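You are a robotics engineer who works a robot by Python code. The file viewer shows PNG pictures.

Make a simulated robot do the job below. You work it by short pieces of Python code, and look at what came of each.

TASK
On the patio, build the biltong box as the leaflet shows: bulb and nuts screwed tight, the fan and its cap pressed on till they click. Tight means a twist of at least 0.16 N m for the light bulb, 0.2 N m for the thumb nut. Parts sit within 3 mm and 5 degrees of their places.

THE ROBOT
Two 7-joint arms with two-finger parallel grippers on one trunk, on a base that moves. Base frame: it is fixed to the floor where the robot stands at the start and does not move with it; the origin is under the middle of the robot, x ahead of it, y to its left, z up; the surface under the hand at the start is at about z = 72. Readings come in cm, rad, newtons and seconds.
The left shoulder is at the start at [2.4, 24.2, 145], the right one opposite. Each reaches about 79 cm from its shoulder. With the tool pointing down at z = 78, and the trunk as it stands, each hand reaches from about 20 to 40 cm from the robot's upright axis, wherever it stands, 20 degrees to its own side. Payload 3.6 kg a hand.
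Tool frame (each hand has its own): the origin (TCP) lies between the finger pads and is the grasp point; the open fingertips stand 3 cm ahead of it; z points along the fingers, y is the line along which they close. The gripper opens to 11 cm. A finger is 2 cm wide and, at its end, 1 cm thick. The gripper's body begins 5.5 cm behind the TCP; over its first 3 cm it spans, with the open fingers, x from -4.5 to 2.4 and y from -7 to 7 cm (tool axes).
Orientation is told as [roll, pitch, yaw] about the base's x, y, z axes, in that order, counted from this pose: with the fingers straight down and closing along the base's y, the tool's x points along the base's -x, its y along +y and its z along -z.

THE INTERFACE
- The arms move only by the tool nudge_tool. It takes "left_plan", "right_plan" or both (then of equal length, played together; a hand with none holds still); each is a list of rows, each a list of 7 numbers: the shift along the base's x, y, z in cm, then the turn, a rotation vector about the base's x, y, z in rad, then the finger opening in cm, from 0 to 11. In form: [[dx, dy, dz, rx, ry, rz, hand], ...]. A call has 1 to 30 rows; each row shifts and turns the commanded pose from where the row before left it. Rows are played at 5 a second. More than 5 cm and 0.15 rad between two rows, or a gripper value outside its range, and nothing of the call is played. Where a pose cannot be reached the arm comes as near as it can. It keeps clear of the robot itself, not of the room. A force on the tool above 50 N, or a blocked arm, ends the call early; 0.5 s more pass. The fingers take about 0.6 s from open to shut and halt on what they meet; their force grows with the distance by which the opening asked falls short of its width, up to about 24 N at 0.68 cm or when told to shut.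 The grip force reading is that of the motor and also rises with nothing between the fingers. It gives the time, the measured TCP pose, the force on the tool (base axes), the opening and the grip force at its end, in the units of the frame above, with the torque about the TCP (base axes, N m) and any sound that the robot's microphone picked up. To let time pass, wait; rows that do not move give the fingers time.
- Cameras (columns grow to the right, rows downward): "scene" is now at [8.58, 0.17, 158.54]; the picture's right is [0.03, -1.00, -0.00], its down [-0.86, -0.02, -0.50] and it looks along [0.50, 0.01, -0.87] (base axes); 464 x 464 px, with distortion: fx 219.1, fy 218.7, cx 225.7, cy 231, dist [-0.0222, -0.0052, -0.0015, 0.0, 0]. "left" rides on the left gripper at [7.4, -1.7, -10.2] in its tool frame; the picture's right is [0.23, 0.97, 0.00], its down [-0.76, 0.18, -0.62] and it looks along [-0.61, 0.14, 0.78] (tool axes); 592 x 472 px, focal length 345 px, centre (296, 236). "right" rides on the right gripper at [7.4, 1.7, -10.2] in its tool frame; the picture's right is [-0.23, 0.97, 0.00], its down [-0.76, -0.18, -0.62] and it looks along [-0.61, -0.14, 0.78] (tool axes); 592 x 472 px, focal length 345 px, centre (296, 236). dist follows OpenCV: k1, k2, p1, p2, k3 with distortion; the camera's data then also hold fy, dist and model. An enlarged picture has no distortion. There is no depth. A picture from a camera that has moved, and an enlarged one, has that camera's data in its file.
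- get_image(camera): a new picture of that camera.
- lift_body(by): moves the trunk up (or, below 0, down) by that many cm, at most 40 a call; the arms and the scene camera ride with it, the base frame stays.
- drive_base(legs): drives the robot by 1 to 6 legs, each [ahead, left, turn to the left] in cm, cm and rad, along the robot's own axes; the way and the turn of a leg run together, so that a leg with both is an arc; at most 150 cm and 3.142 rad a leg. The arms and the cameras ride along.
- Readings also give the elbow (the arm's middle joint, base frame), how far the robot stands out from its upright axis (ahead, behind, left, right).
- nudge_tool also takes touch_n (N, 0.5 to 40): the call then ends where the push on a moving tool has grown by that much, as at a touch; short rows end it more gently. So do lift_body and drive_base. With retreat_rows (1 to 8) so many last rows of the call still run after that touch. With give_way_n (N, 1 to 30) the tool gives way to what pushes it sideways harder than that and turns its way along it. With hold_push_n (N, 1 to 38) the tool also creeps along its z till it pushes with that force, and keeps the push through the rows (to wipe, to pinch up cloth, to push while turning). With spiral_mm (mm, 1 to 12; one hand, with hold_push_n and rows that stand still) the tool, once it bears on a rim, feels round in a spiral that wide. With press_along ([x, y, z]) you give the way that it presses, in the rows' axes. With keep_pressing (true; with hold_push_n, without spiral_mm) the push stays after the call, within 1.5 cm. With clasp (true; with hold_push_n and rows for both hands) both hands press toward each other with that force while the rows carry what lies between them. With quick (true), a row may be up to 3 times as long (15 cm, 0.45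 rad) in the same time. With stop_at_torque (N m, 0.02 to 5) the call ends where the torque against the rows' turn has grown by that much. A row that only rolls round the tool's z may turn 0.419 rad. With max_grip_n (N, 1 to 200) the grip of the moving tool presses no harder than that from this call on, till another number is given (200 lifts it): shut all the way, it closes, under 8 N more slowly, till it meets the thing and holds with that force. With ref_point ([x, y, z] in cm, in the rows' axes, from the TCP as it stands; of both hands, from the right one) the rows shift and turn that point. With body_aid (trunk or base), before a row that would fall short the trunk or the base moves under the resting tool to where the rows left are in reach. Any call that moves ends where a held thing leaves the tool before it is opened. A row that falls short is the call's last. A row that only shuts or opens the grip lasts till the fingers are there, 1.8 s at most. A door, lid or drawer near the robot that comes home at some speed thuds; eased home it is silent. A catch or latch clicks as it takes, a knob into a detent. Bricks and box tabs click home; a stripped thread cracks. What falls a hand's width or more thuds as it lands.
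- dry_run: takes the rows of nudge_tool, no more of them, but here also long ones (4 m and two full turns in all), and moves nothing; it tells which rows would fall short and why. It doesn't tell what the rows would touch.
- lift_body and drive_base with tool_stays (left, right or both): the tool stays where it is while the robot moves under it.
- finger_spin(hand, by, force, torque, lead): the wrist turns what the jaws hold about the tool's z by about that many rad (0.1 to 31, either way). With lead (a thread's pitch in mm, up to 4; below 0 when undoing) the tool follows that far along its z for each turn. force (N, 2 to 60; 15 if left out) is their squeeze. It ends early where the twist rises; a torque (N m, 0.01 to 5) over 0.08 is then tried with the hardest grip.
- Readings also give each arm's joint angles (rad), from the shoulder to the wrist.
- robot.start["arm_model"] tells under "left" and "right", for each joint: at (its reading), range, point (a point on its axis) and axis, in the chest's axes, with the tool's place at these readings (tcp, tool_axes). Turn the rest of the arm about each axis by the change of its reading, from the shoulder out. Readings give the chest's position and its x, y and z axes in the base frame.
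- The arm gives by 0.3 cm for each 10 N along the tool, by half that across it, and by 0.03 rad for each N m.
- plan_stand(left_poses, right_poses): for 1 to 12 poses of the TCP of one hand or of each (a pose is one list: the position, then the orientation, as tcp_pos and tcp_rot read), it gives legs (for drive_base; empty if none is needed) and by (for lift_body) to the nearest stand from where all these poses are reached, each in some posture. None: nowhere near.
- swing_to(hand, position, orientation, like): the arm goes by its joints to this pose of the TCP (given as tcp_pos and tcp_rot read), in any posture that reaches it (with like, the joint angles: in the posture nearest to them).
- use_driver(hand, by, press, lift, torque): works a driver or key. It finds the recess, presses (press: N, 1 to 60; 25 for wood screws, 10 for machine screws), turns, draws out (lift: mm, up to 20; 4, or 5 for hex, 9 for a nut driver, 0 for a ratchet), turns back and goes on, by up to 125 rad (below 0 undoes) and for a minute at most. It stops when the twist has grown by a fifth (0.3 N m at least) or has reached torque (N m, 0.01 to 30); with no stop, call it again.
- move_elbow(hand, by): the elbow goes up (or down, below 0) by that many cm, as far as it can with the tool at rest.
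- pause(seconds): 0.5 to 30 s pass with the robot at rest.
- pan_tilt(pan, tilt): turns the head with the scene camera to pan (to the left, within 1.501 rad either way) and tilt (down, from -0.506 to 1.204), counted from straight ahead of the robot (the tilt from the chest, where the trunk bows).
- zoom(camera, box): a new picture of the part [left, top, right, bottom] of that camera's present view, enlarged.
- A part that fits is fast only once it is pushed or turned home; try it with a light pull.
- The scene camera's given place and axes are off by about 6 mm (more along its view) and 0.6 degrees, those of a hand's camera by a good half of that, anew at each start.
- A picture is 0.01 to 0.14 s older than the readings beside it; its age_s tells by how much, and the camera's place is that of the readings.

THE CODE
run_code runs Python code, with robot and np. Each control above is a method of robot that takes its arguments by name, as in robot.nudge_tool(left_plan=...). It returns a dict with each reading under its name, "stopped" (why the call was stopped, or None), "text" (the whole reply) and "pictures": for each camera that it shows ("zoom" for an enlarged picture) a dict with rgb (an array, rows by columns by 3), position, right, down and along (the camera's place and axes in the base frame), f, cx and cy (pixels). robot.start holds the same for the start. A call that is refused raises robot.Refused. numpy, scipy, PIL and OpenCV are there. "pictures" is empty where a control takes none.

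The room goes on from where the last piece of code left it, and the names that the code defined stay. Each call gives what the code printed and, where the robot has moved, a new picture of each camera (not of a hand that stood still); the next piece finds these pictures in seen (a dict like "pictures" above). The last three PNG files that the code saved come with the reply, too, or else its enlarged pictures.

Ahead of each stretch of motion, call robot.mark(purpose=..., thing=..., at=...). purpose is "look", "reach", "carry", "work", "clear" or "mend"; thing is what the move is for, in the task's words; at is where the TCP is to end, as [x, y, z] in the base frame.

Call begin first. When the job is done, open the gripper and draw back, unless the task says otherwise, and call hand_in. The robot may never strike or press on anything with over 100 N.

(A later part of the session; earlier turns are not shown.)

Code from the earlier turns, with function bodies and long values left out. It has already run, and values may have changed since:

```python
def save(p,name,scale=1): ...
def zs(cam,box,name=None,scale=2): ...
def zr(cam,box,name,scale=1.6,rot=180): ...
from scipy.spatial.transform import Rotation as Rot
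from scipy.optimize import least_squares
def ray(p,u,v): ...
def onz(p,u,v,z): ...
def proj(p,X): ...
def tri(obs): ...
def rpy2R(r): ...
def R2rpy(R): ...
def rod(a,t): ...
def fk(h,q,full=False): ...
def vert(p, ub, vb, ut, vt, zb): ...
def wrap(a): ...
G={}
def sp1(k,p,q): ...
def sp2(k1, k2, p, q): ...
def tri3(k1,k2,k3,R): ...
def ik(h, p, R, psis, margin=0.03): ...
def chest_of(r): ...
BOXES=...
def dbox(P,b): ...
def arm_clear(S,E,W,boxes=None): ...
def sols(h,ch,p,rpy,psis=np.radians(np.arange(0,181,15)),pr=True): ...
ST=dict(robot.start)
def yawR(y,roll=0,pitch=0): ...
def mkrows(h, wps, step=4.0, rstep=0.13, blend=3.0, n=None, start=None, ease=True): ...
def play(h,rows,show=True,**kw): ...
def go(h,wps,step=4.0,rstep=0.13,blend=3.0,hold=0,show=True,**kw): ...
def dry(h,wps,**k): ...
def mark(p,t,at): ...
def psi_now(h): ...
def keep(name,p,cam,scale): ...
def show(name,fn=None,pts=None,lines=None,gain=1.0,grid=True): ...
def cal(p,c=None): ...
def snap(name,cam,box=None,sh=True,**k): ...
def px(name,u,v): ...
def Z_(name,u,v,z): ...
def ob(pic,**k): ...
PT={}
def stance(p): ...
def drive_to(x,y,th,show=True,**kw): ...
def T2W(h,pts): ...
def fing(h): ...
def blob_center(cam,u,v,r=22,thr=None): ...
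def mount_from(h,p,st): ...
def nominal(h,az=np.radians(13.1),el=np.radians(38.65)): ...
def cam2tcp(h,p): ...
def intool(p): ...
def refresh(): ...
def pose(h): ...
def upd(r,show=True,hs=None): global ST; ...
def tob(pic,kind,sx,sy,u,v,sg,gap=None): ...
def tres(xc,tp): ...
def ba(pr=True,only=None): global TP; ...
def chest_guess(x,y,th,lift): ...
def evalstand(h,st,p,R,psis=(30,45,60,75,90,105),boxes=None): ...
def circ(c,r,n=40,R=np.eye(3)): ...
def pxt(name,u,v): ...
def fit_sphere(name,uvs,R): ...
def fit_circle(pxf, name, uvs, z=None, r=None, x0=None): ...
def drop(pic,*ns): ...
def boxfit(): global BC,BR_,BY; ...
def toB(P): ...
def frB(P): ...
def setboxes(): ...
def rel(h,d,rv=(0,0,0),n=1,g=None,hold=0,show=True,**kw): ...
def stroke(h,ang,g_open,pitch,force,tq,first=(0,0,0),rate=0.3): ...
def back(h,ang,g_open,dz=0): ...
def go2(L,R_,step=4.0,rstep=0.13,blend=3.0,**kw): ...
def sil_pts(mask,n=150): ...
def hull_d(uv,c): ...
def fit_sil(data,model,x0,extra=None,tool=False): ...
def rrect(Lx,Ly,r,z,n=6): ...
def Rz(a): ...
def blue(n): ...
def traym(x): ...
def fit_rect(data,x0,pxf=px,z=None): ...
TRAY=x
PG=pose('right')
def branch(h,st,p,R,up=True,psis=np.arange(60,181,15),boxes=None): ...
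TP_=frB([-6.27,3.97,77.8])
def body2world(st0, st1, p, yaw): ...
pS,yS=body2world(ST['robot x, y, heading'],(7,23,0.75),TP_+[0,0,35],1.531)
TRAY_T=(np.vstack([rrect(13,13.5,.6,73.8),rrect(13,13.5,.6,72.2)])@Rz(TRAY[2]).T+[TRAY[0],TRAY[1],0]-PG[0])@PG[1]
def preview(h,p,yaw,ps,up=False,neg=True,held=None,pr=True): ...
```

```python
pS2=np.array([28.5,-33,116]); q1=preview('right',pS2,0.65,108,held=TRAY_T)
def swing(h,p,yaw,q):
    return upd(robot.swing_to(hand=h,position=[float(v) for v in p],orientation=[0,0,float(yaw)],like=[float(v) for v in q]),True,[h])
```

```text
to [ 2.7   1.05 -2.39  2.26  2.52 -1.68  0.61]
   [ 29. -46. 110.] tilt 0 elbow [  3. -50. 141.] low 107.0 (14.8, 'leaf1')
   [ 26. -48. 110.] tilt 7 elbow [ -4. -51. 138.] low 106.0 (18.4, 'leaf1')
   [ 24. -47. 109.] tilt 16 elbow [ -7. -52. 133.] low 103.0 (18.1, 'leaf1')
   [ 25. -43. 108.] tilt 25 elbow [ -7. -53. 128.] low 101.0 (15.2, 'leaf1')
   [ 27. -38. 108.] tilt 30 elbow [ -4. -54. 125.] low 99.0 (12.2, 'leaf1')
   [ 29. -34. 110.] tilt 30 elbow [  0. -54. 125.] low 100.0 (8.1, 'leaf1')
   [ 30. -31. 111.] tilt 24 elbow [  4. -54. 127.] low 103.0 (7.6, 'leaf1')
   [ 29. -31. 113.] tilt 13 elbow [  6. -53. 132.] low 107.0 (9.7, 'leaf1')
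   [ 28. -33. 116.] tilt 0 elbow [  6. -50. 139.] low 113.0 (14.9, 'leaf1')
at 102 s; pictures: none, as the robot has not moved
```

```python
r=swing('right',pS2,0.65,q1)
print(body2world((7,23,0.75),ST['robot x, y, heading'],pose('right')[0],0.65),body2world((7,23,0.75),ST['robot x, y, heading'],pose('left')[0],-1.5))
if not r['stopped'] and r['right_finger_gap']>0.1: r=drive_to(7,23,0.75)
```

```text
right [ 28.49 -33.05 116.  ] rot [ 0.    -0.     0.654] (read [28.62, -32.99, 116.03] ) F [-0.6, -0.1, -1.4] T [0.06, 0.04, 0.0] gap 0.2 gf 24.0 
   q [2.667, 1.066, -2.354, 2.255, 2.51, -1.702, 0.618] elbow [6.07, -50.59, 138.3] psi [107, (32.1, 'leaf1')]
   t 106.7 base [1.03, 2.08, -0.22] chest [4.4, 1.32, 125.22]
(array([ 51.504,  25.793, 116.   ]), 1.6199999999999999) (array([  6.207,  78.025, 116.02 ]), -0.53)
left [  6.32  78.32 116.15] rot [ 0.003 -0.003 -0.537] (read [6.41, 78.26, 115.97] ) F [0.6, -0.4, 0.1] T [-0.01, 0.02, 0.01] gap 8.07 gf 0.1 
   q [-0.016, 2.185, 0.038, 2.014, 2.534, -1.477, -0.454] elbow [-18.94, 66.95, 142.47] psi [119, (46.2, 'FL')]
right [ 51.5   25.64 115.89] rot [ 0.002 -0.002  1.618] (read [51.49, 25.75, 116.03] ) F [-0.4, -0.2, -1.4] T [0.01, 0.07, 0.0] gap 0.2 gf 23.9 
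   q [2.669, 1.068, -2.354, 2.258, 2.51, -1.703, 0.621] elbow [52.99, -3.04, 138.03] psi [107, (22.8, 'FR')]
   t 109.7 base [6.86, 23.16, 0.745] chest [9.54, 25.62, 125.22]
at 110 s; pictures: scene, right, left
```

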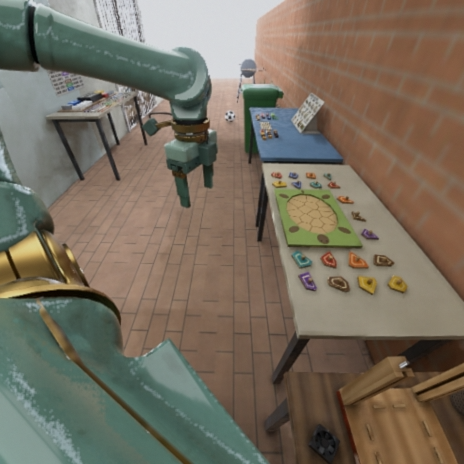

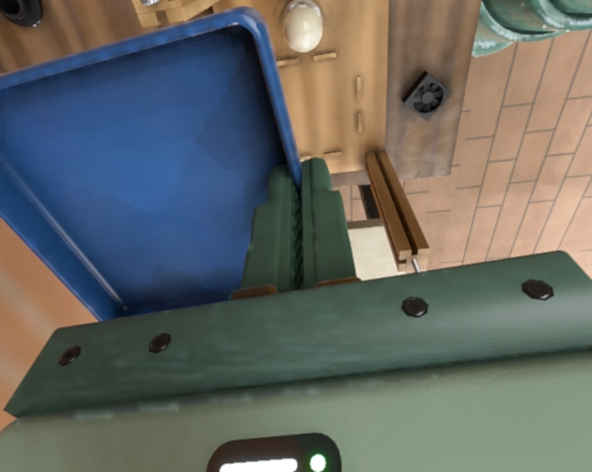

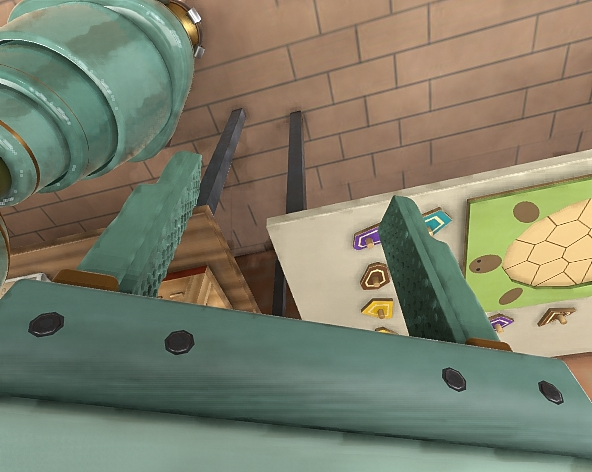

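```python
snap('r20','right',[260,0,480,290],pts=[PT[k] for k in ('gFR','gFL','gRF','gRB','gLF','tFL','fan','pFLo','pFLi','bFL')],gain=1.2)
dry('right',[([45.5,35.5,110],1.531,0),([TP_[0],TP_[1],104],1.531,0),([TP_[0],TP_[1],80],1.531,0)])
print('FL leg',onz(cal(keep('l20',seen['left'],'left',1)),238,110,0))
```

```text
13 rows: every row is in reach
FL leg [32.093 48.164  0.   ]
at 110 s; pictures: scene, r20.png
```

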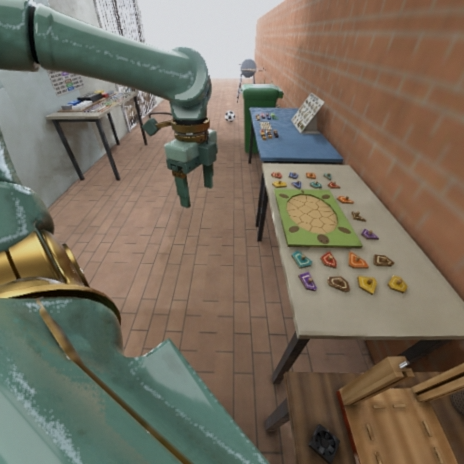

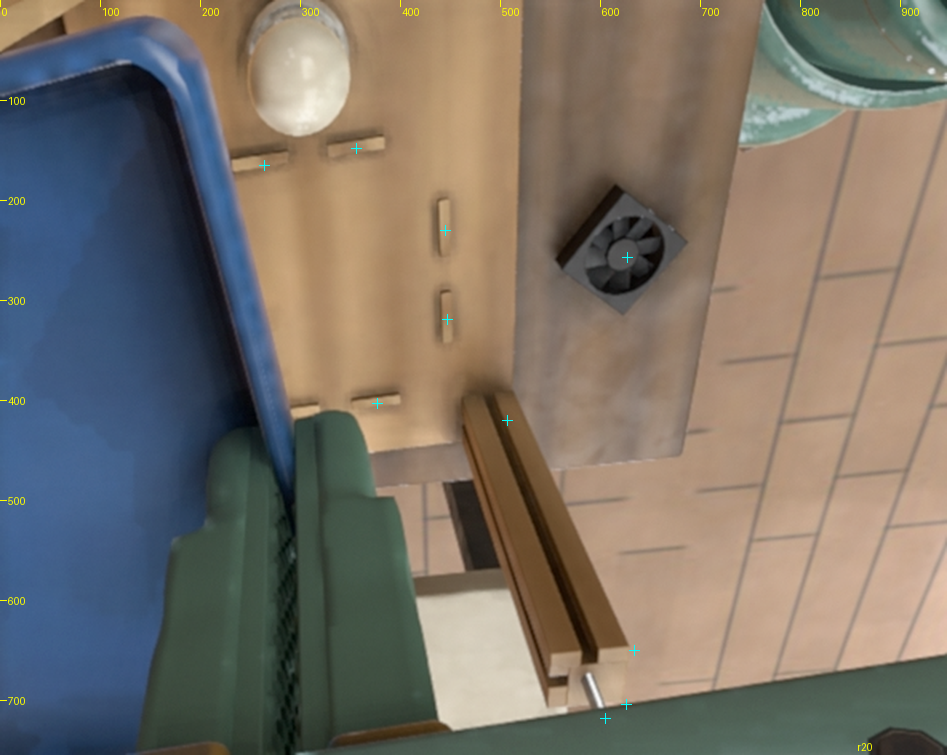

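```python
ob('r20',gFR=(444,228),gFL=(446,317),gRF=(356,146),gLF=(376,401),fan=(624,255),pFLi=(628,647,2))
ba(only='t[FB]|gF|bF'); boxfit(); setboxes()
TP_=frB([-6.27,3.97,77.8]); YT=np.pi/2+BY
go('right',[([45.5,35.5,110],YT,0),([TP_[0],TP_[1],104],YT,0),([TP_[0],TP_[1],92],YT,0)])
```

```text
outlier l0 bFR [-2.5 -0.5]
rms 0.5 n 151 tool rms 0.31 nuis rms 0.34 TP [ 2.306 -6.38   2.512  4.579  0.976  0.048  2.954]
scene [ 0.1  -0.04 -0.04 10.84  6.26  0.04] +- [0.09 0.11 0.13 1.38 1.34 1.36]
left [ 0.02 -0.37  0.21  9.58 -1.88 -1.59] +- [0.02 0.06 0.1  1.35 1.01 0.63]
right [-0.22  0.02 -0.26 -7.89 -1.52 -2.01] +- [0.02 0.06 0.11 1.8  1.31 0.67]
tFL [ 42.25  45.91 100.87] [0.06 0.06 0.11]
tBL [ 60.99  45.15 100.87] [0.08 0.07 0.11]
tBR [ 59.9   18.39 100.87] [0.06 0.05 0.11]
tFR [ 41.19  19.17 100.87] [0.05 0.04 0.11]
bFR [39.55 17.67 72.41] [0.05 0.05 0.17]
bFL [40.72 47.53 72.42] [0.06 0.07 0.17]
gFL [44.44 38.9  75.26] [0.06 0.06 0.15]
gFR [44.22 33.92 75.26] [0.06 0.06 0.15]
box [51.082 32.157] -0.04045255691995534 18.742133513723598 26.770989147757835
right joints allow a turn about the tool's z of: [1.92, -4.014]
right [44.85 36.45 92.11] rot [ 0.001 -0.001  1.531] (read [44.8, 36.64, 92.07] ) F [-0.3, -0.3, -0.8] T [-0.02, 0.07, -0.01] gap 0.2 gf 23.6 
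   q [1.782, 0.602, -2.208, 2.082, 1.688, -1.206, 1.052] elbow [57.84, 15.45, 126.53] psi [116, (7.8, 'FL')]
   t 112.0 base [6.87, 23.14, 0.745] chest [9.48, 25.63, 125.25]
at 112 s; pictures: scene, right
```

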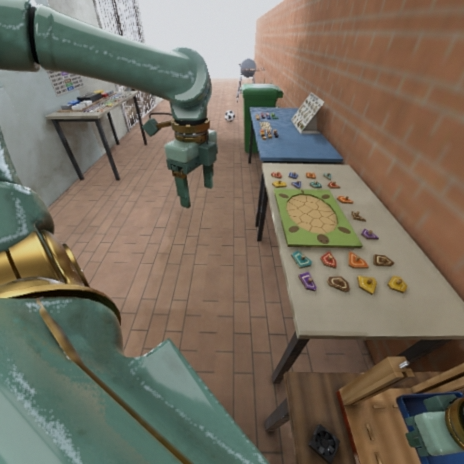

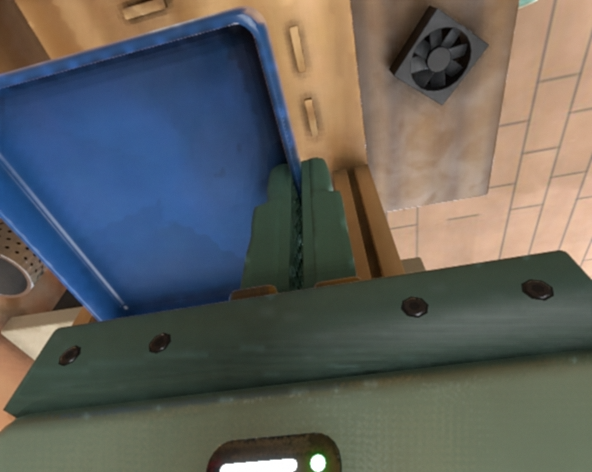

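```python
snap('r21f','right',[375,0,505,110],gain=1.5)
snap('r21','right',[0,0,400,330],lines=[T2W('right',TRAY_T[:25]),T2W('right',TRAY_T[25:])],pts=[PT[k] for k in ('gFR','gFL','gRF','gRB')])
for z in (1.3,1.6,1.9):
    print(z,[np.round(onz(*pxt('r18',*uv),z),2) for uv in [(100,155),(480,54),(610,130),(672,380),(20,497),(215,712)]])
```

```text
1.3 [array([ 6.73, -6.82,  1.3 ]), array([ 6.67, -1.29,  1.3 ]), array([5.45, 0.08, 1.3 ]), array([1.65, 0.04, 1.3 ]), array([  2.03, -12.16,   1.3 ]), array([ -4.27, -12.29,   1.3 ])]
1.6 [array([ 6.71, -7.03,  1.6 ]), array([ 6.65, -1.36,  1.6 ]), array([5.4 , 0.05, 1.6 ]), array([1.5, 0. , 1.6]), array([  1.89, -12.51,   1.6 ]), array([ -4.58, -12.64,   1.6 ])]
1.9 [array([ 6.69, -7.24,  1.9 ]), array([ 6.63, -1.43,  1.9 ]), array([5.34, 0.01, 1.9 ]), array([ 1.35, -0.04,  1.9 ]), array([  1.74, -12.86,   1.9 ]), array([ -4.88, -13.  ,   1.9 ])]
at 112 s; pictures: r21f.png, r21.png
```

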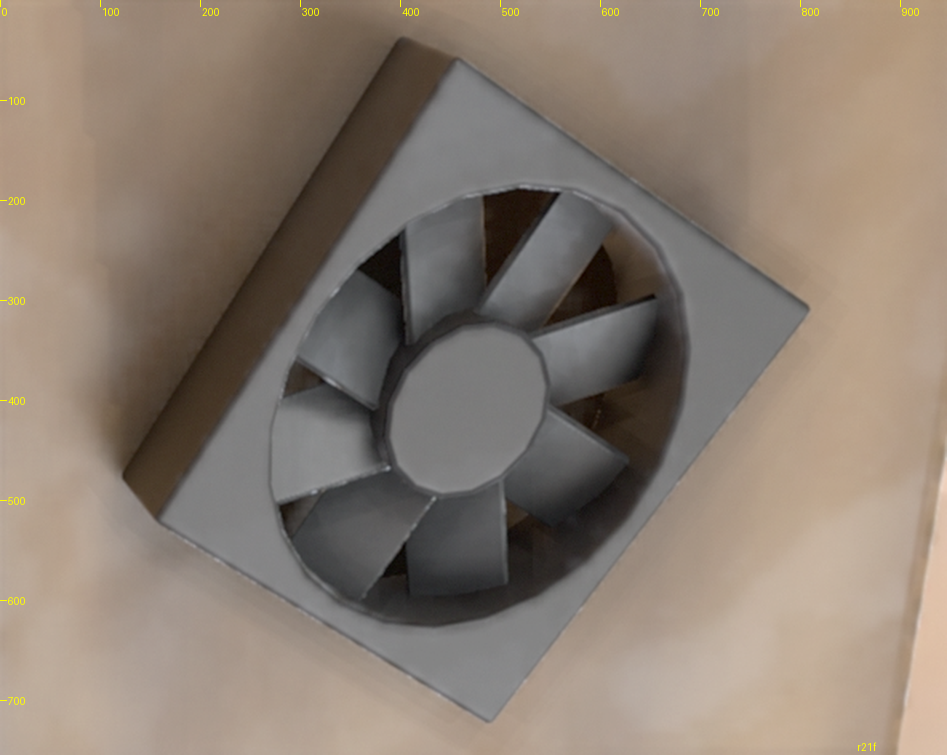

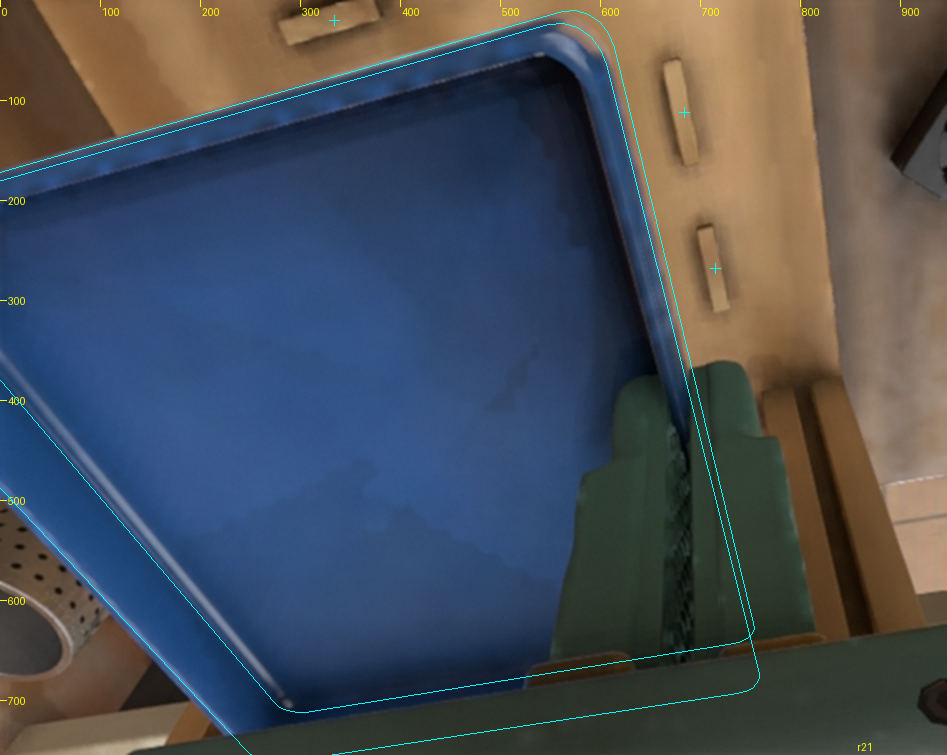

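```python
ob('r21',gFR=(680,111,2),gFL=(713,268,2)); ob('r21f',fan=(467,408,3))
TP_=frB([-6.33,3.97-0.06,79.2])
go('right',[(TP_,YT,0)],step=3)
snap('r22','right',[100,0,400,240],pts=[PT[k] for k in ('gFR','gFL','gRF','gRB')]); print(toB(pose('right')[0]))
```

```text
right joints allow a turn about the tool's z of: [2.094, -4.014]
right [44.98 36.46 79.27] rot [-0.001 -0.002  1.532] (read [45.0, 36.48, 79.43] ) F [0.4, 0.3, -0.7] T [0.0, 0.05, 0.03] gap 0.2 gf 23.5 
   q [1.417, 0.536, -2.178, 1.789, 1.412, -1.091, 0.981] elbow [56.36, 16.94, 116.31] psi [112, (2.4, 'FL')]
   t 113.7 base [6.87, 23.14, 0.745] chest [9.48, 25.61, 125.24]
[-6.266  4.053 79.268]
at 114 s; pictures: scene, right, r22.png
```

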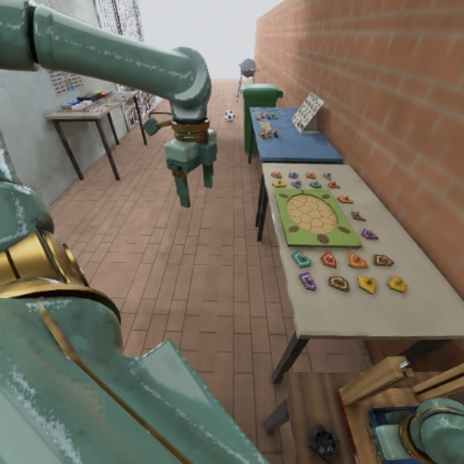

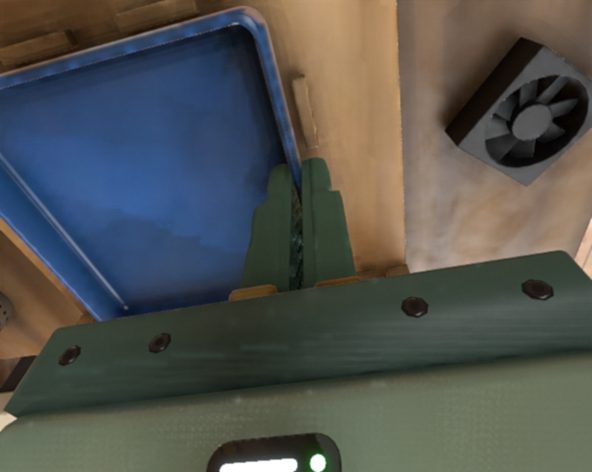

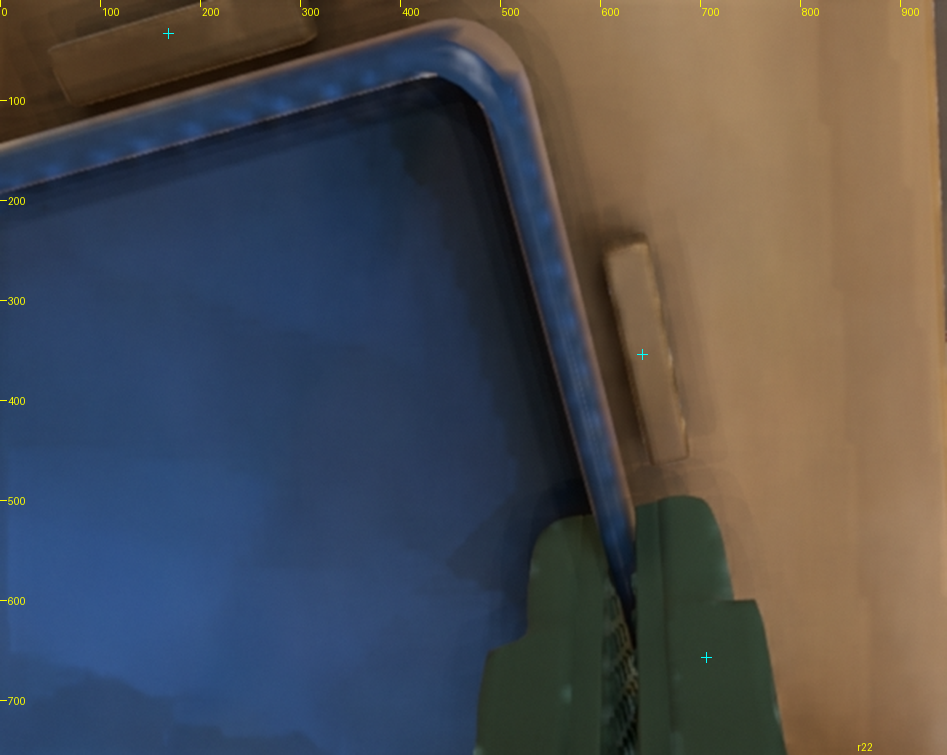

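```python
zt=pose('right')[0][2]-PT['gFR'][2]
print('front lug',[np.round(onz(*pxt('r22',*uv),zt),2) for uv in [(606,254),(645,243),(689,456),(651,463)]])
print('right lug',[np.round(onz(*pxt('r22',*uv),zt),2) for uv in [(72,105),(315,40),(50,50)]])
print('tray outer',[np.round(onz(*pxt('r22',*uv),1.7),2) for uv in [(100,124),(400,38),(540,150),(620,450)]])
```

```text
front lug [array([3.91, 0.49, 4.01]), array([3.92, 0.99, 4.01]), array([1.03, 1.  , 4.01]), array([1.05, 0.46, 4.01])]
right lug [array([ 6.89, -5.16,  4.01]), array([ 6.85, -2.16,  4.01]), array([ 7.43, -5.12,  4.01])]
tray outer [array([ 6.79, -3.91,  1.7 ]), array([ 6.8 , -0.78,  1.7 ]), array([5.6 , 0.25, 1.7 ]), array([2.34, 0.31, 1.7 ])]
at 114 s; pictures: none, as the robot has not moved
```

```python
r=play('right',[[0,0.05,-0.3,0,0,0,0]]+[[0,0,-0.25,0,0,0,0]]*8,touch_n=3)
snap('r23','right',[0,0,400,330])
```

```text
STOPPED: stopped in row 6 (right hand): the force on the tool changed by as much as was asked; the commanded pose now lies on the row's line, as far along as the tool got
right joints allow a turn about the tool's z of: [2.094, -4.014] | stopped in row 6 (right hand): the force on the tool changed by as much as was asked; the commanded pose now lies on the row's line, as far along as the tool got
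right [45.03 36.42 78.39] rot [-0.002  0.     1.532] (read [44.97, 36.48, 78.39] ) F [-0.1, -0.2, -1.1] T [0.0, 0.06, 0.01] gap 0.2 gf 24.2 
   q [1.393, 0.527, -2.176, 1.765, 1.396, -1.08, 0.974] elbow [55.94, 17.3, 115.65] psi [112, (2.4, 'FL')]
   t 115.3 base [6.87, 23.14, 0.745] chest [9.47, 25.59, 125.23]
at 115 s; pictures: scene, right, r23.png
```

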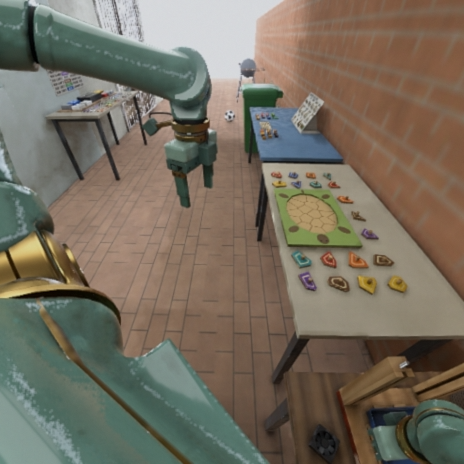

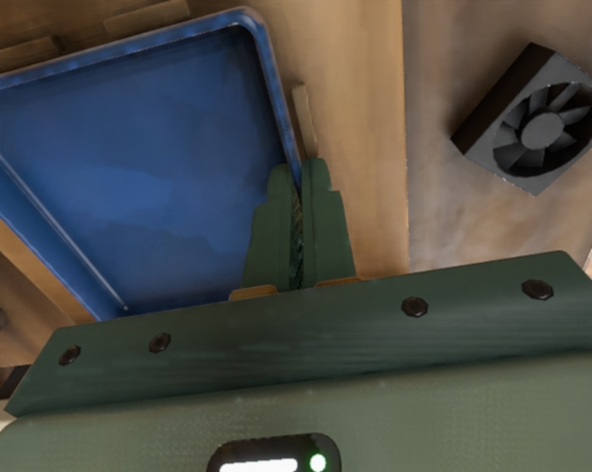

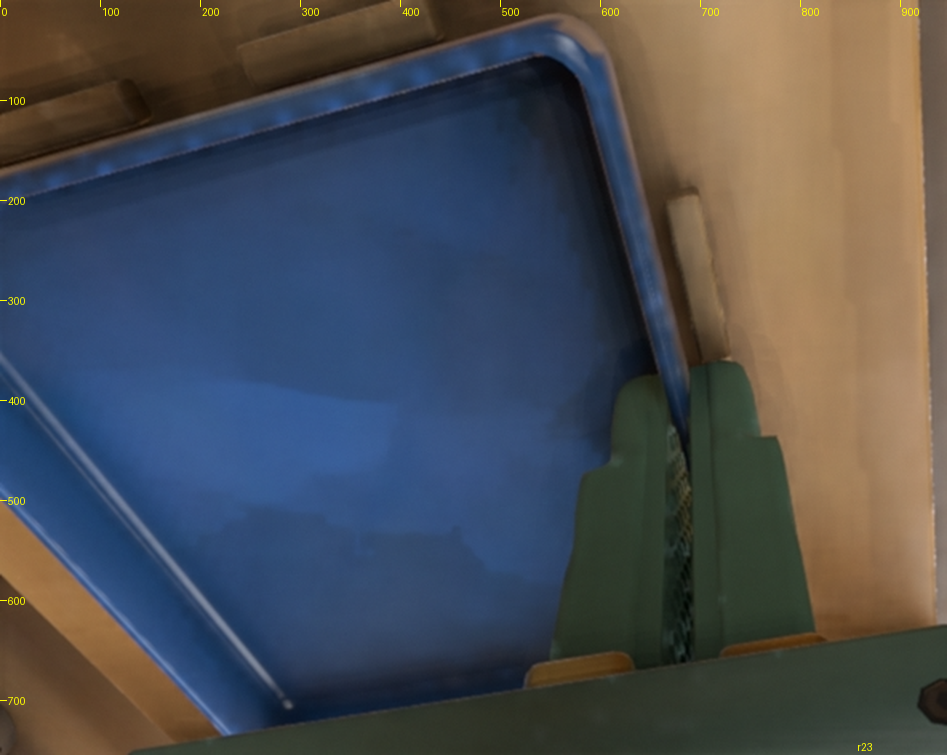

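```python
mark('clear','drip tray',[46,33,110])
play('right',[[0,0,0,0,0,0,0.8],[0,0,0,0,0,0,1.6],[0,0,0,0,0,0,1.6]],show=False)
go('right',[([45.2,36.4,83],None,1.6),([47,35.5,90],None,3)],step=3)
snap('r24','right',[0,0,420,330],lines=[frB(rrect(13,13.5,.6,76.15)+[0,3.97,0])])
```

```text
right joints allow a turn about the tool's z of: [2.094, -3.84]
right [46.98 35.34 89.92] rot [-0.002  0.001  1.532] (read [47.0, 35.52, 89.84] ) F [-0.5, 0.1, -0.2] T [-0.03, 0.0, -0.01] gap 2.97 gf 0.1 
   q [1.672, 0.686, -2.147, 2.03, 1.641, -1.25, 0.97] elbow [58.23, 13.3, 123.27] psi [112, (7.2, 'FL')]
   t 118.9 base [6.87, 23.14, 0.745] chest [9.48, 25.6, 125.24]
at 119 s; pictures: scene, right, r24.png
```

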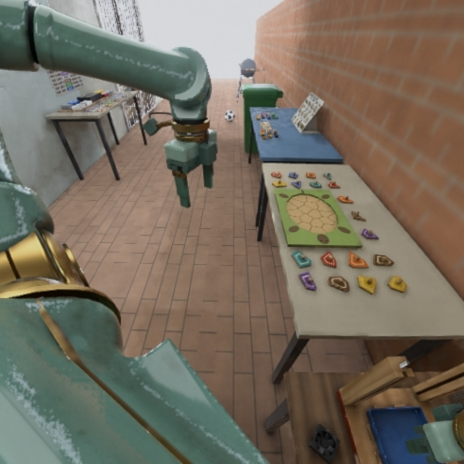

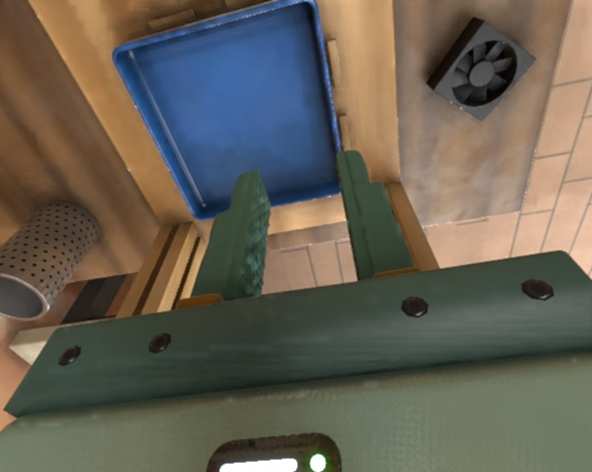

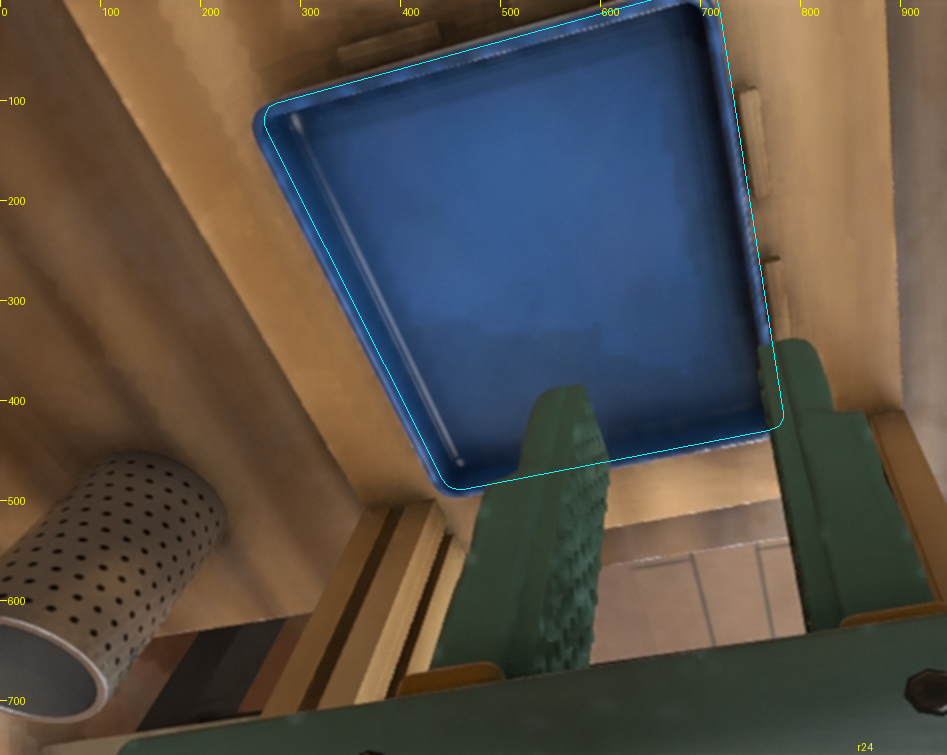

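```python
snap('r24b','right',[95,0,360,235],gain=1.3)
snap('s24','scene',[340,380,464,464],gain=1.5)
```

```text
at 119 s; pictures: r24b.png, s24.png
```

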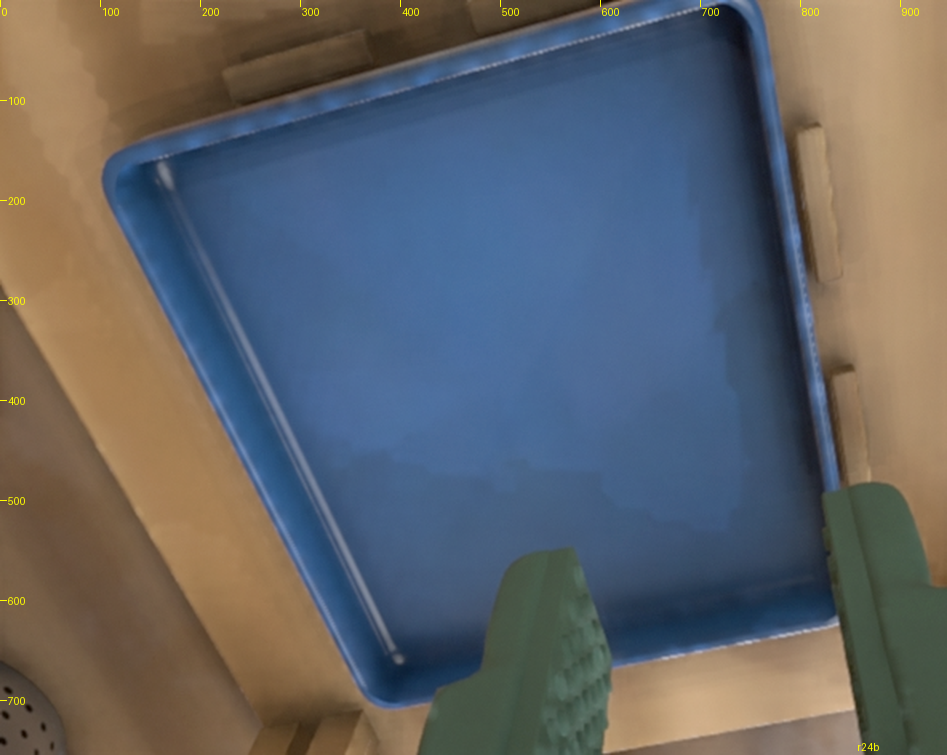

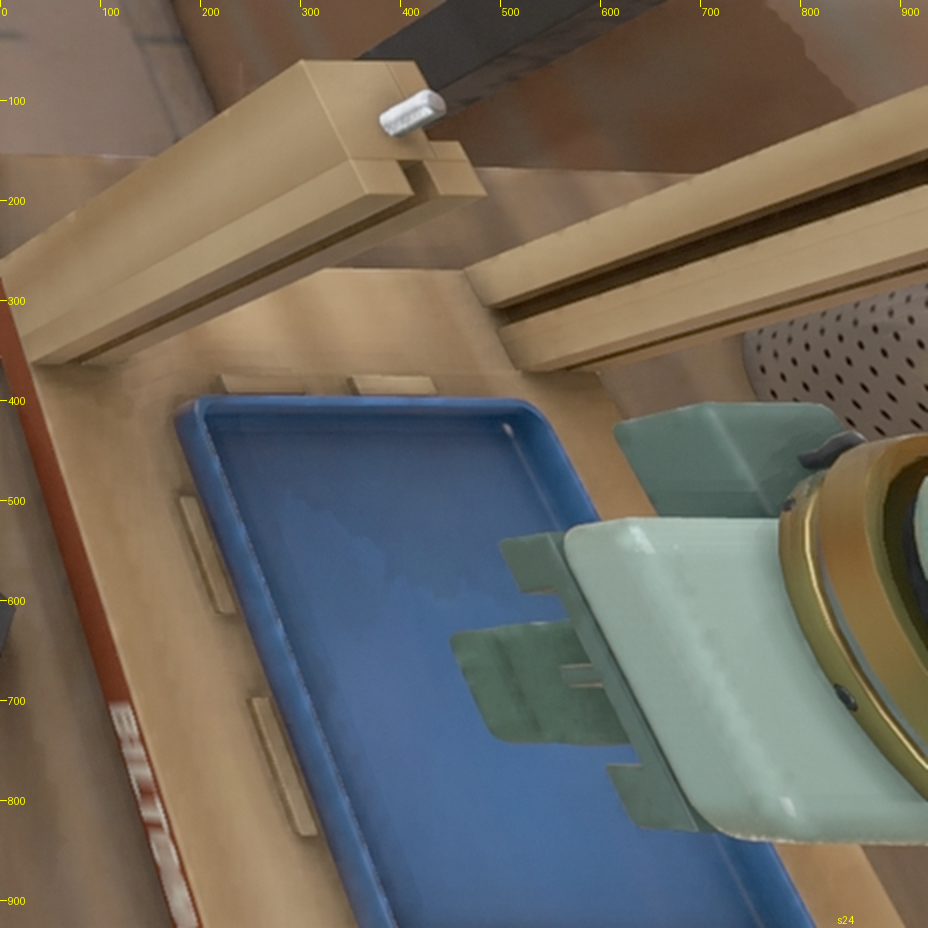

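```python
def fit_rect6(data,x0,size=None):
    rs=[(s,ray(*px(n,*uv))) for n,D in data for s,uvs in D.items() for uv in uvs]
    def f(x):
        R=BR_@Rot.from_rotvec(x[3:6]).as_matrix(); c=frB(x[:3]); r=[]
        for s,(o,d) in rs:
            o=R.T@(o-c); d=R.T@d; P=o-d*o[2]/d[2]
            r.append({'F':P[0]+x[6]/2,'B':P[0]-x[6]/2,'L':P[1]-x[7]/2,'R':P[1]+x[7]/2}[s])
        return np.r_[r,(x[6:]-x0[6:])*(0.3 if size else 1e-3)]
    s=least_squares(f,x0); return s.x,np.abs(s.fun).max()
D_=[('r24b',dict(F=[(768,80),(829,470)],R=[(200,138),(650,12)],B=[(124,222),(351,665)],L=[(415,702),(820,627)])),
    ('s24',dict(L=[(240,402),(500,404)],F=[(217,460),(387,900)],B=[(548,435),(590,510),(772,845)]))]
print(fit_rect6(D_,np.array([0,4,76.1,0,0,0,12.73,13.24]),True)); print(fit_rect6(D_[:1],np.array([0,4,76.1,0,0,0,12.73,13.24]),True))
print([toB(Z_('r24b',*uv,75.26)) for uv in [(817,203),(298,68)]],[toB(Z_('s24',*uv,75.26)) for uv in [(212,555),(288,766),(262,382),(392,383)]])
```

```text
(array([ 0.012,  3.815, 77.224, -0.025,  0.005, -0.001, 12.559, 13.151]), np.float64(0.07570886737971261))
(array([ 0.098,  3.905, 76.883, -0.004,  0.006, -0.002, 12.725, 13.243]), np.float64(0.017611820757532648))
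[array([-6.913,  1.37 , 75.26 ]), array([ 2.504, -3.247, 75.26 ])] [array([-6.727,  6.383, 75.26 ]), array([-6.75 ,  1.377, 75.26 ]), array([-2.395, 11.201, 75.26 ]), array([ 2.579, 11.214, 75.26 ])]
at 119 s; pictures: none, as the robot has not moved
```

```python
def onvert(name,u,v,xy):
    o,d=ray(*px(name,u,v)); t=((np.array(xy[:2])-o[:2])@d[:2])/(d[:2]@d[:2]); return o+t*d
print('plate top',onvert('l1a',311,114,PT['bFR']),onvert('l1b',516,222,PT['bFL']),onvert('s9',558,848,PT['bFR']),onvert('s1',808,702,PT['bFR']))
print('post feet',onvert('l9b',772,378,frB([7.8,15,0])),onvert('l2a',163,89,frB([11,-11.8,0])),onvert('l8b',650,277,frB([11,-11.8,0])),onvert('s24',32,362,frB([-11,11.8,0])))
print('lug in l10',Z_('l10',680,252,75.26),Z_('l10',708,243,75.26),onvert('l10',703,235,Z_('l10',708,243,75.26)))
show('r9',gain=1.6); snap('r24c','right',[310,20,370,160],gain=1.3)
A=Z_('s24',399,927,76.9); print(A)
```

```text
plate top [39.453 17.595 75.015] [40.771 47.436 74.685] [39.549 17.674 74.329] [39.63  17.53  74.242]
post feet [59.509 46.696 75.201] [61.609 19.938 75.392] [61.632 19.93  74.865] [40.589 44.32  75.255]
lug in l10 [51.881 28.793 75.26 ] [52.018 29.298 75.26 ] [52.019 29.287 74.687]
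[45.028 30.561 76.9  ]
at 119 s; pictures: r9.png, r24c.png
```

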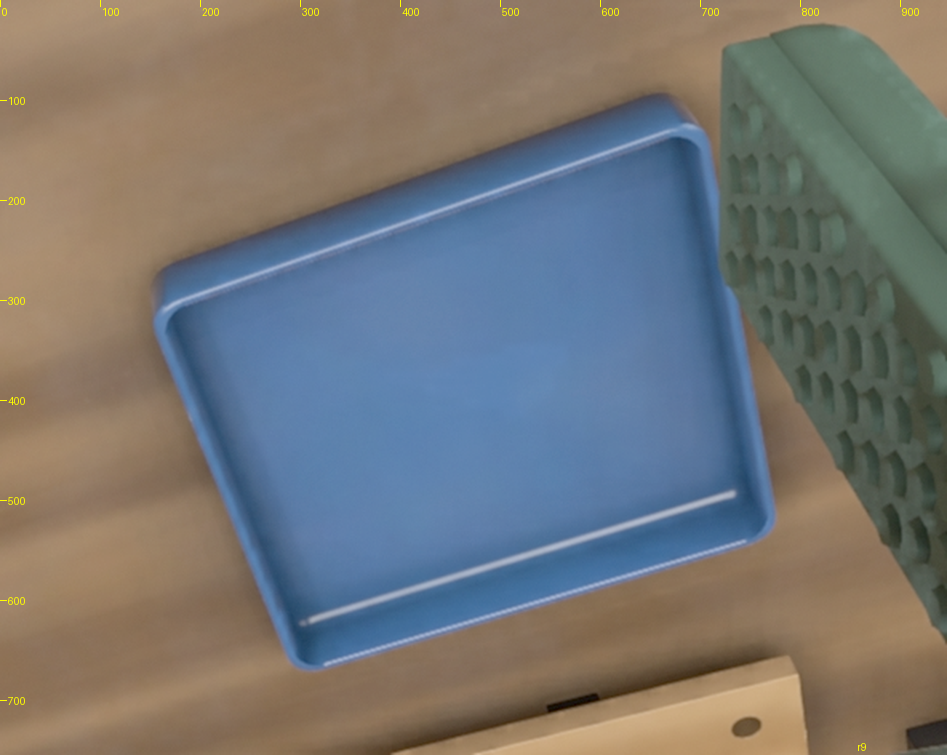

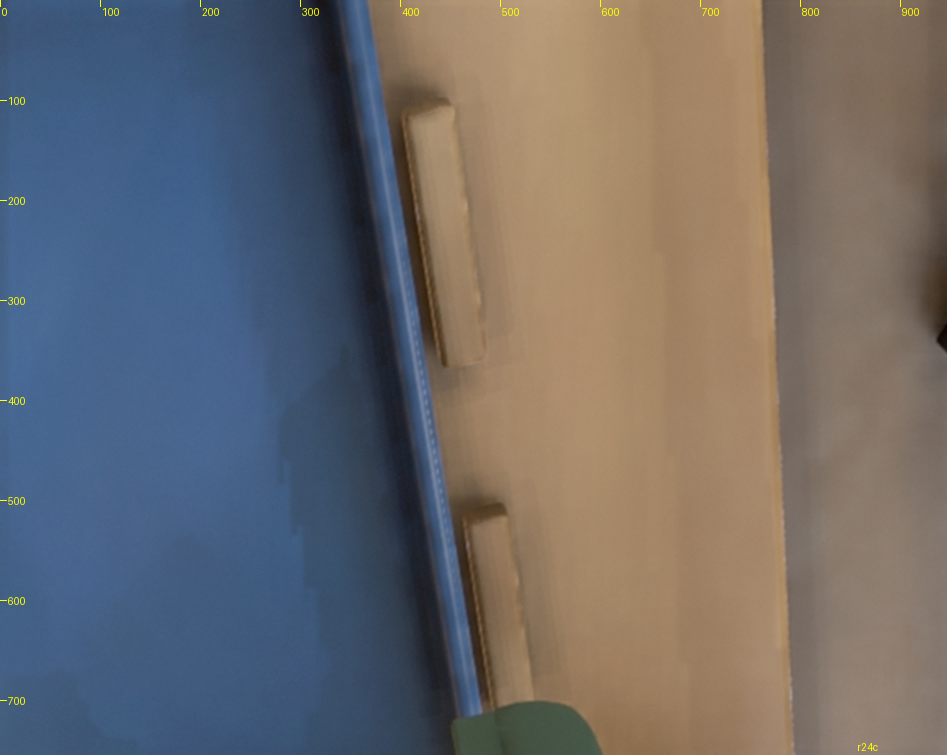

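```python
BOXES['guard']=([69.5,39,72],[75.6,45,72.5])
ob('l17',guard=(945,140,6))
for z in (82,82.5,83): print(z,fit_circle(px,'l17',[(868,168),(880,205),(915,217),(900,103),(940,77)],z=z,x0=[72.7,42,2.9]),fit_circle(px,'r24',[(107,690),(60,722),(0,617),(60,637),(10,716)],z=z,x0=[72.7,42,2.9]),Z_('s9',514,224,z))
drop('l17','guard')
for st in [(10,18,-0.45,-20),(9,14,-0.45,-20)]:
    branch('left',st,[72.7,42,81],-0.5,up=False,psis=np.arange(45,136,15)); branch('left',st,[50.75,24.75,83.5],-1.0,up=False,psis=np.arange(45,136,15))
branch('left',(10,18,-0.45,-20),[72.7,42,81],-0.5,up=True)
```

```text
82 (array([73.18 , 42.514,  2.948]), np.float64(0.09566043878668573)) (array([73.225, 42.277,  2.947]), np.float64(0.06702016683191525)) [73.205 42.399 82.   ]
82.5 (array([72.78 , 42.498,  2.908]), np.float64(0.09436097582234648)) (array([72.459, 41.883,  2.867]), np.float64(0.06519296088050641)) [72.655 42.038 82.5  ]
83 (array([72.379, 42.482,  2.868]), np.float64(0.09306142338315038)) (array([71.692, 41.489,  2.787]), np.float64(0.06336574423951058)) [72.104 41.676 83.   ]
(10, 18, -0.45, -20) S [ 25.  37. 125.] d 54
   45:[0.5, 0.7, -0.2, 1.1, 1.3, -1.8, 0.4] (-3.4, 'BL')
   60:[0.6, 0.8, -0.5, 1.1, 1.4, -1.7, 0.4] (-2.4, 'BL')
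   75:[0.7, 0.9, -0.8, 1.1, 1.6, -1.5, 0.5] (-1.2, 'BL')
   90:[0.9, 1.0, -1.2, 1.1, 1.7, -1.4, 0.4] (0.1, 'BL')
   105:[1.2, 1.0, -1.6, 1.1, 1.9, -1.2, 0.4] (1.4, 'BL')
   120:[1.4, 1.0, -2.1, 1.1, 2.0, -1.0, 0.3] (2.3, 'BL')
   135:[1.6, 0.9, -2.4, 1.1, 2.2, -0.8, 0.2] (3.0, 'BL')
(10, 18, -0.45, -20) S [ 25.  37. 125.] d 36
   45:[0.2, 0.6, -0.5, 2.1, 1.4, -2.2, 0.9] (-4.7, 'FL')
   60:[0.4, 0.8, -0.8, 2.1, 1.4, -2.0, 1.0] (-2.5, 'FL')
   75:[0.6, 0.9, -1.1, 2.1, 1.4, -1.8, 1.0] (2.0, 'FL')
   90:[1.0, 1.0, -1.6, 2.1, 1.4, -1.5, 1.1] (3.7, 'FR')
   105:[1.4, 0.9, -2.0, 2.1, 1.4, -1.3, 1.1] (3.7, 'FR')
   120:[1.6, 0.8, -2.4, 2.1, 1.3, -1.0, 1.2] (3.7, 'FR')
(9, 14, -0.45, -20) S [ 24.  33. 125.] d 55
   45:[0.5, 0.7, -0.2, 1.0, 1.3, -1.8, 0.3] (-3.1, 'BL')
   60:[0.6, 0.8, -0.4, 1.0, 1.4, -1.7, 0.3] (-2.2, 'BL')
   75:[0.7, 0.9, -0.8, 1.0, 1.6, -1.5, 0.3] (-1.2, 'BL')
   90:[0.9, 1.0, -1.1, 1.0, 1.7, -1.3, 0.3] (-0.1, 'BL')
   105:[1.1, 1.0, -1.6, 1.0, 1.9, -1.2, 0.3] (1.0, 'BL')
   120:[1.3, 1.0, -2.0, 1.0, 2.1, -1.0, 0.2] (1.8, 'BL')
   135:[1.5, 0.9, -2.4, 1.0, 2.3, -0.9, 0.1] (2.6, 'BL')
(9, 14, -0.45, -20) S [ 24.  33. 125.] d 36
   45:[0.1, 0.6, -0.4, 2.1, 1.4, -2.2, 0.8] (-2.2, 'FL')
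   60:[0.2, 0.8, -0.6, 2.1, 1.4, -2.0, 0.9] (-2.3, 'FL')
   75:[0.5, 1.0, -0.9, 2.1, 1.4, -1.7, 0.9] (1.2, 'FL')
   90:[0.9, 1.1, -1.4, 2.1, 1.4, -1.5, 1.0] (3.7, 'FR')
   105:[1.3, 1.0, -2.0, 2.1, 1.4, -1.3, 1.0] (3.7, 'FR')
   120:[1.6, 0.9, -2.4, 2.1, 1.3, -1.0, 1.1] (3.7, 'FR')
(10, 18, -0.45, -20) S [ 25.  37. 125.] d 54
at 119 s; pictures: none, as the robot has not moved
```

```python
def score(h,st,targets,psis,up=False):
    c,Rc=chest_guess(*st); S=c+Rc@G[h]['S']; worst=99
    for p,y in targets:
        R=yawR(y) if np.isscalar(y) else y; p=np.array(p,float); W=p-19*R[:,2]
        if np.linalg.norm(W-S)>58: return -99
        got={round(np.degrees(ps)):E for ps,q,E in ik(h,Rc.T@(p-c),Rc.T@R,np.radians(psis),0.08) if (q[1]>np.pi/2)==up and q[5]<0}
        if len(got)<len(psis): return -50
        for E in got.values(): worst=min(worst,arm_clear(S,c+Rc@E,W)[0])
    return worst
res_=[]
for x in (6,10):
  for y in (-10,-4,2,8,14):
    for th in (-0.2,-0.4,-0.6,-0.8):
      for lf in (-12,-17,-22):
        res_.append((score('left',(x,y,th,lf),[([73.15,42.35,81.3],-0.6),([50.75,24.75,84],-1.0)],[75,95,110]),(x,y,th,lf)))
print(sorted(res_,reverse=True)[:12])
```

```text
[(1.3, (10, 8, -0.8, -12)), (0.9, (10, 14, -0.6, -12)), (0.8, (10, 14, -0.8, -12)), (0.8, (10, 2, -0.6, -17)), (0.5, (6, 8, -0.8, -17)), (-0.1, (10, 8, -0.8, -17)), (-0.1, (6, 14, -0.6, -17)), (-0.2, (10, 14, -0.4, -17)), (-0.2, (10, 8, -0.6, -17)), (-0.2, (6, 14, -0.8, -17)), (-0.3, (10, 14, -0.6, -17)), (-0.3, (10, 14, -0.8, -17))]
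at 119 s; pictures: none, as the robot has not moved
```

```python
for st in [(10,11,-0.6,-20),(10,6,-0.55,-20)]:
    branch('left',st,[73.15,42.35,82.3],-0.6,up=False,psis=np.arange(80,136,15)); branch('left',st,[50.75,24.75,85],-1.0,up=False,psis=np.arange(80,136,15))
ST1=(10,9,-0.6)
pL,yL=body2world(ST['robot x, y, heading'],ST1,[62,40,112],-0.7); print(pL,yL)
q1=preview('left',pL,yL,112)
mark('clear','drip tray',[50,20,110])
go('right',[([48,33,104],None,4),([50,20,110],1.3,6)])
```

```text
(10, 11, -0.6, -20) S [ 28.  28. 125.] d 53
   80:[0.1, 1.1, -0.2, 1.2, 1.6, -1.5, 0.2] (0.3, 'BL')
   95:[0.3, 1.3, -0.6, 1.2, 1.8, -1.3, 0.2] (1.6, 'BL')
   110:[0.7, 1.4, -1.3, 1.2, 1.9, -1.1, 0.1] (2.7, 'BL')
   125:[1.4, 1.3, -2.1, 1.2, 2.1, -0.9, 0.0] (3.6, 'BL')
(10, 11, -0.6, -20) S [ 28.  28. 125.] d 31
   80:[-0.2, 1.1, -0.3, 2.3, 1.3, -1.7, 0.9] (3.6, 'FL')
   95:[0.1, 1.3, -0.8, 2.3, 1.3, -1.4, 0.9] (4.2, 'FR')
   110:[1.2, 1.4, -2.0, 2.3, 1.2, -1.2, 1.0] (4.2, 'FR')
(10, 6, -0.55, -20) S [ 27.  24. 125.] d 55
   80:[0.3, 1.1, -0.3, 1.1, 1.7, -1.5, 0.0] (0.3, 'BL')
   95:[0.4, 1.2, -0.7, 1.1, 1.8, -1.3, -0.0] (1.5, 'BL')
   110:[0.8, 1.3, -1.3, 1.1, 2.0, -1.1, -0.1] (2.4, 'BL')
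   125:[1.3, 1.3, -2.0, 1.1, 2.2, -1.0, -0.2] (3.2, 'BL')
(10, 6, -0.55, -20) S [ 27.  24. 125.] d 31
   80:[-0.4, 1.1, -0.1, 2.2, 1.4, -1.7, 0.7] (3.9, 'FL')
   95:[-0.3, 1.3, -0.3, 2.2, 1.3, -1.4, 0.7] (4.2, 'FR')
   110:[0.8, 1.5, -1.5, 2.2, 1.3, -1.2, 0.8] (4.2, 'FR')
[-11.701  80.76  112.   ] 0.645
none
right joints allow a turn about the tool's z of: [1.92, -4.189]
right [ 50.04  20.38 109.75] rot [0.001 0.001 1.302] (read [49.95, 20.33, 109.88] ) F [0.5, 0.3, -0.5] T [0.05, -0.02, -0.02] gap 6.0 gf 0.1 
   q [2.367, 1.393, -2.149, 2.463, 2.334, -1.883, 1.077] elbow [52.99, -8.5, 128.95] psi [92, (20.9, 'leaf1')]
   t 121.4 base [6.87, 23.15, 0.745] chest [9.47, 25.57, 125.24]
at 121 s; pictures: scene, right
```

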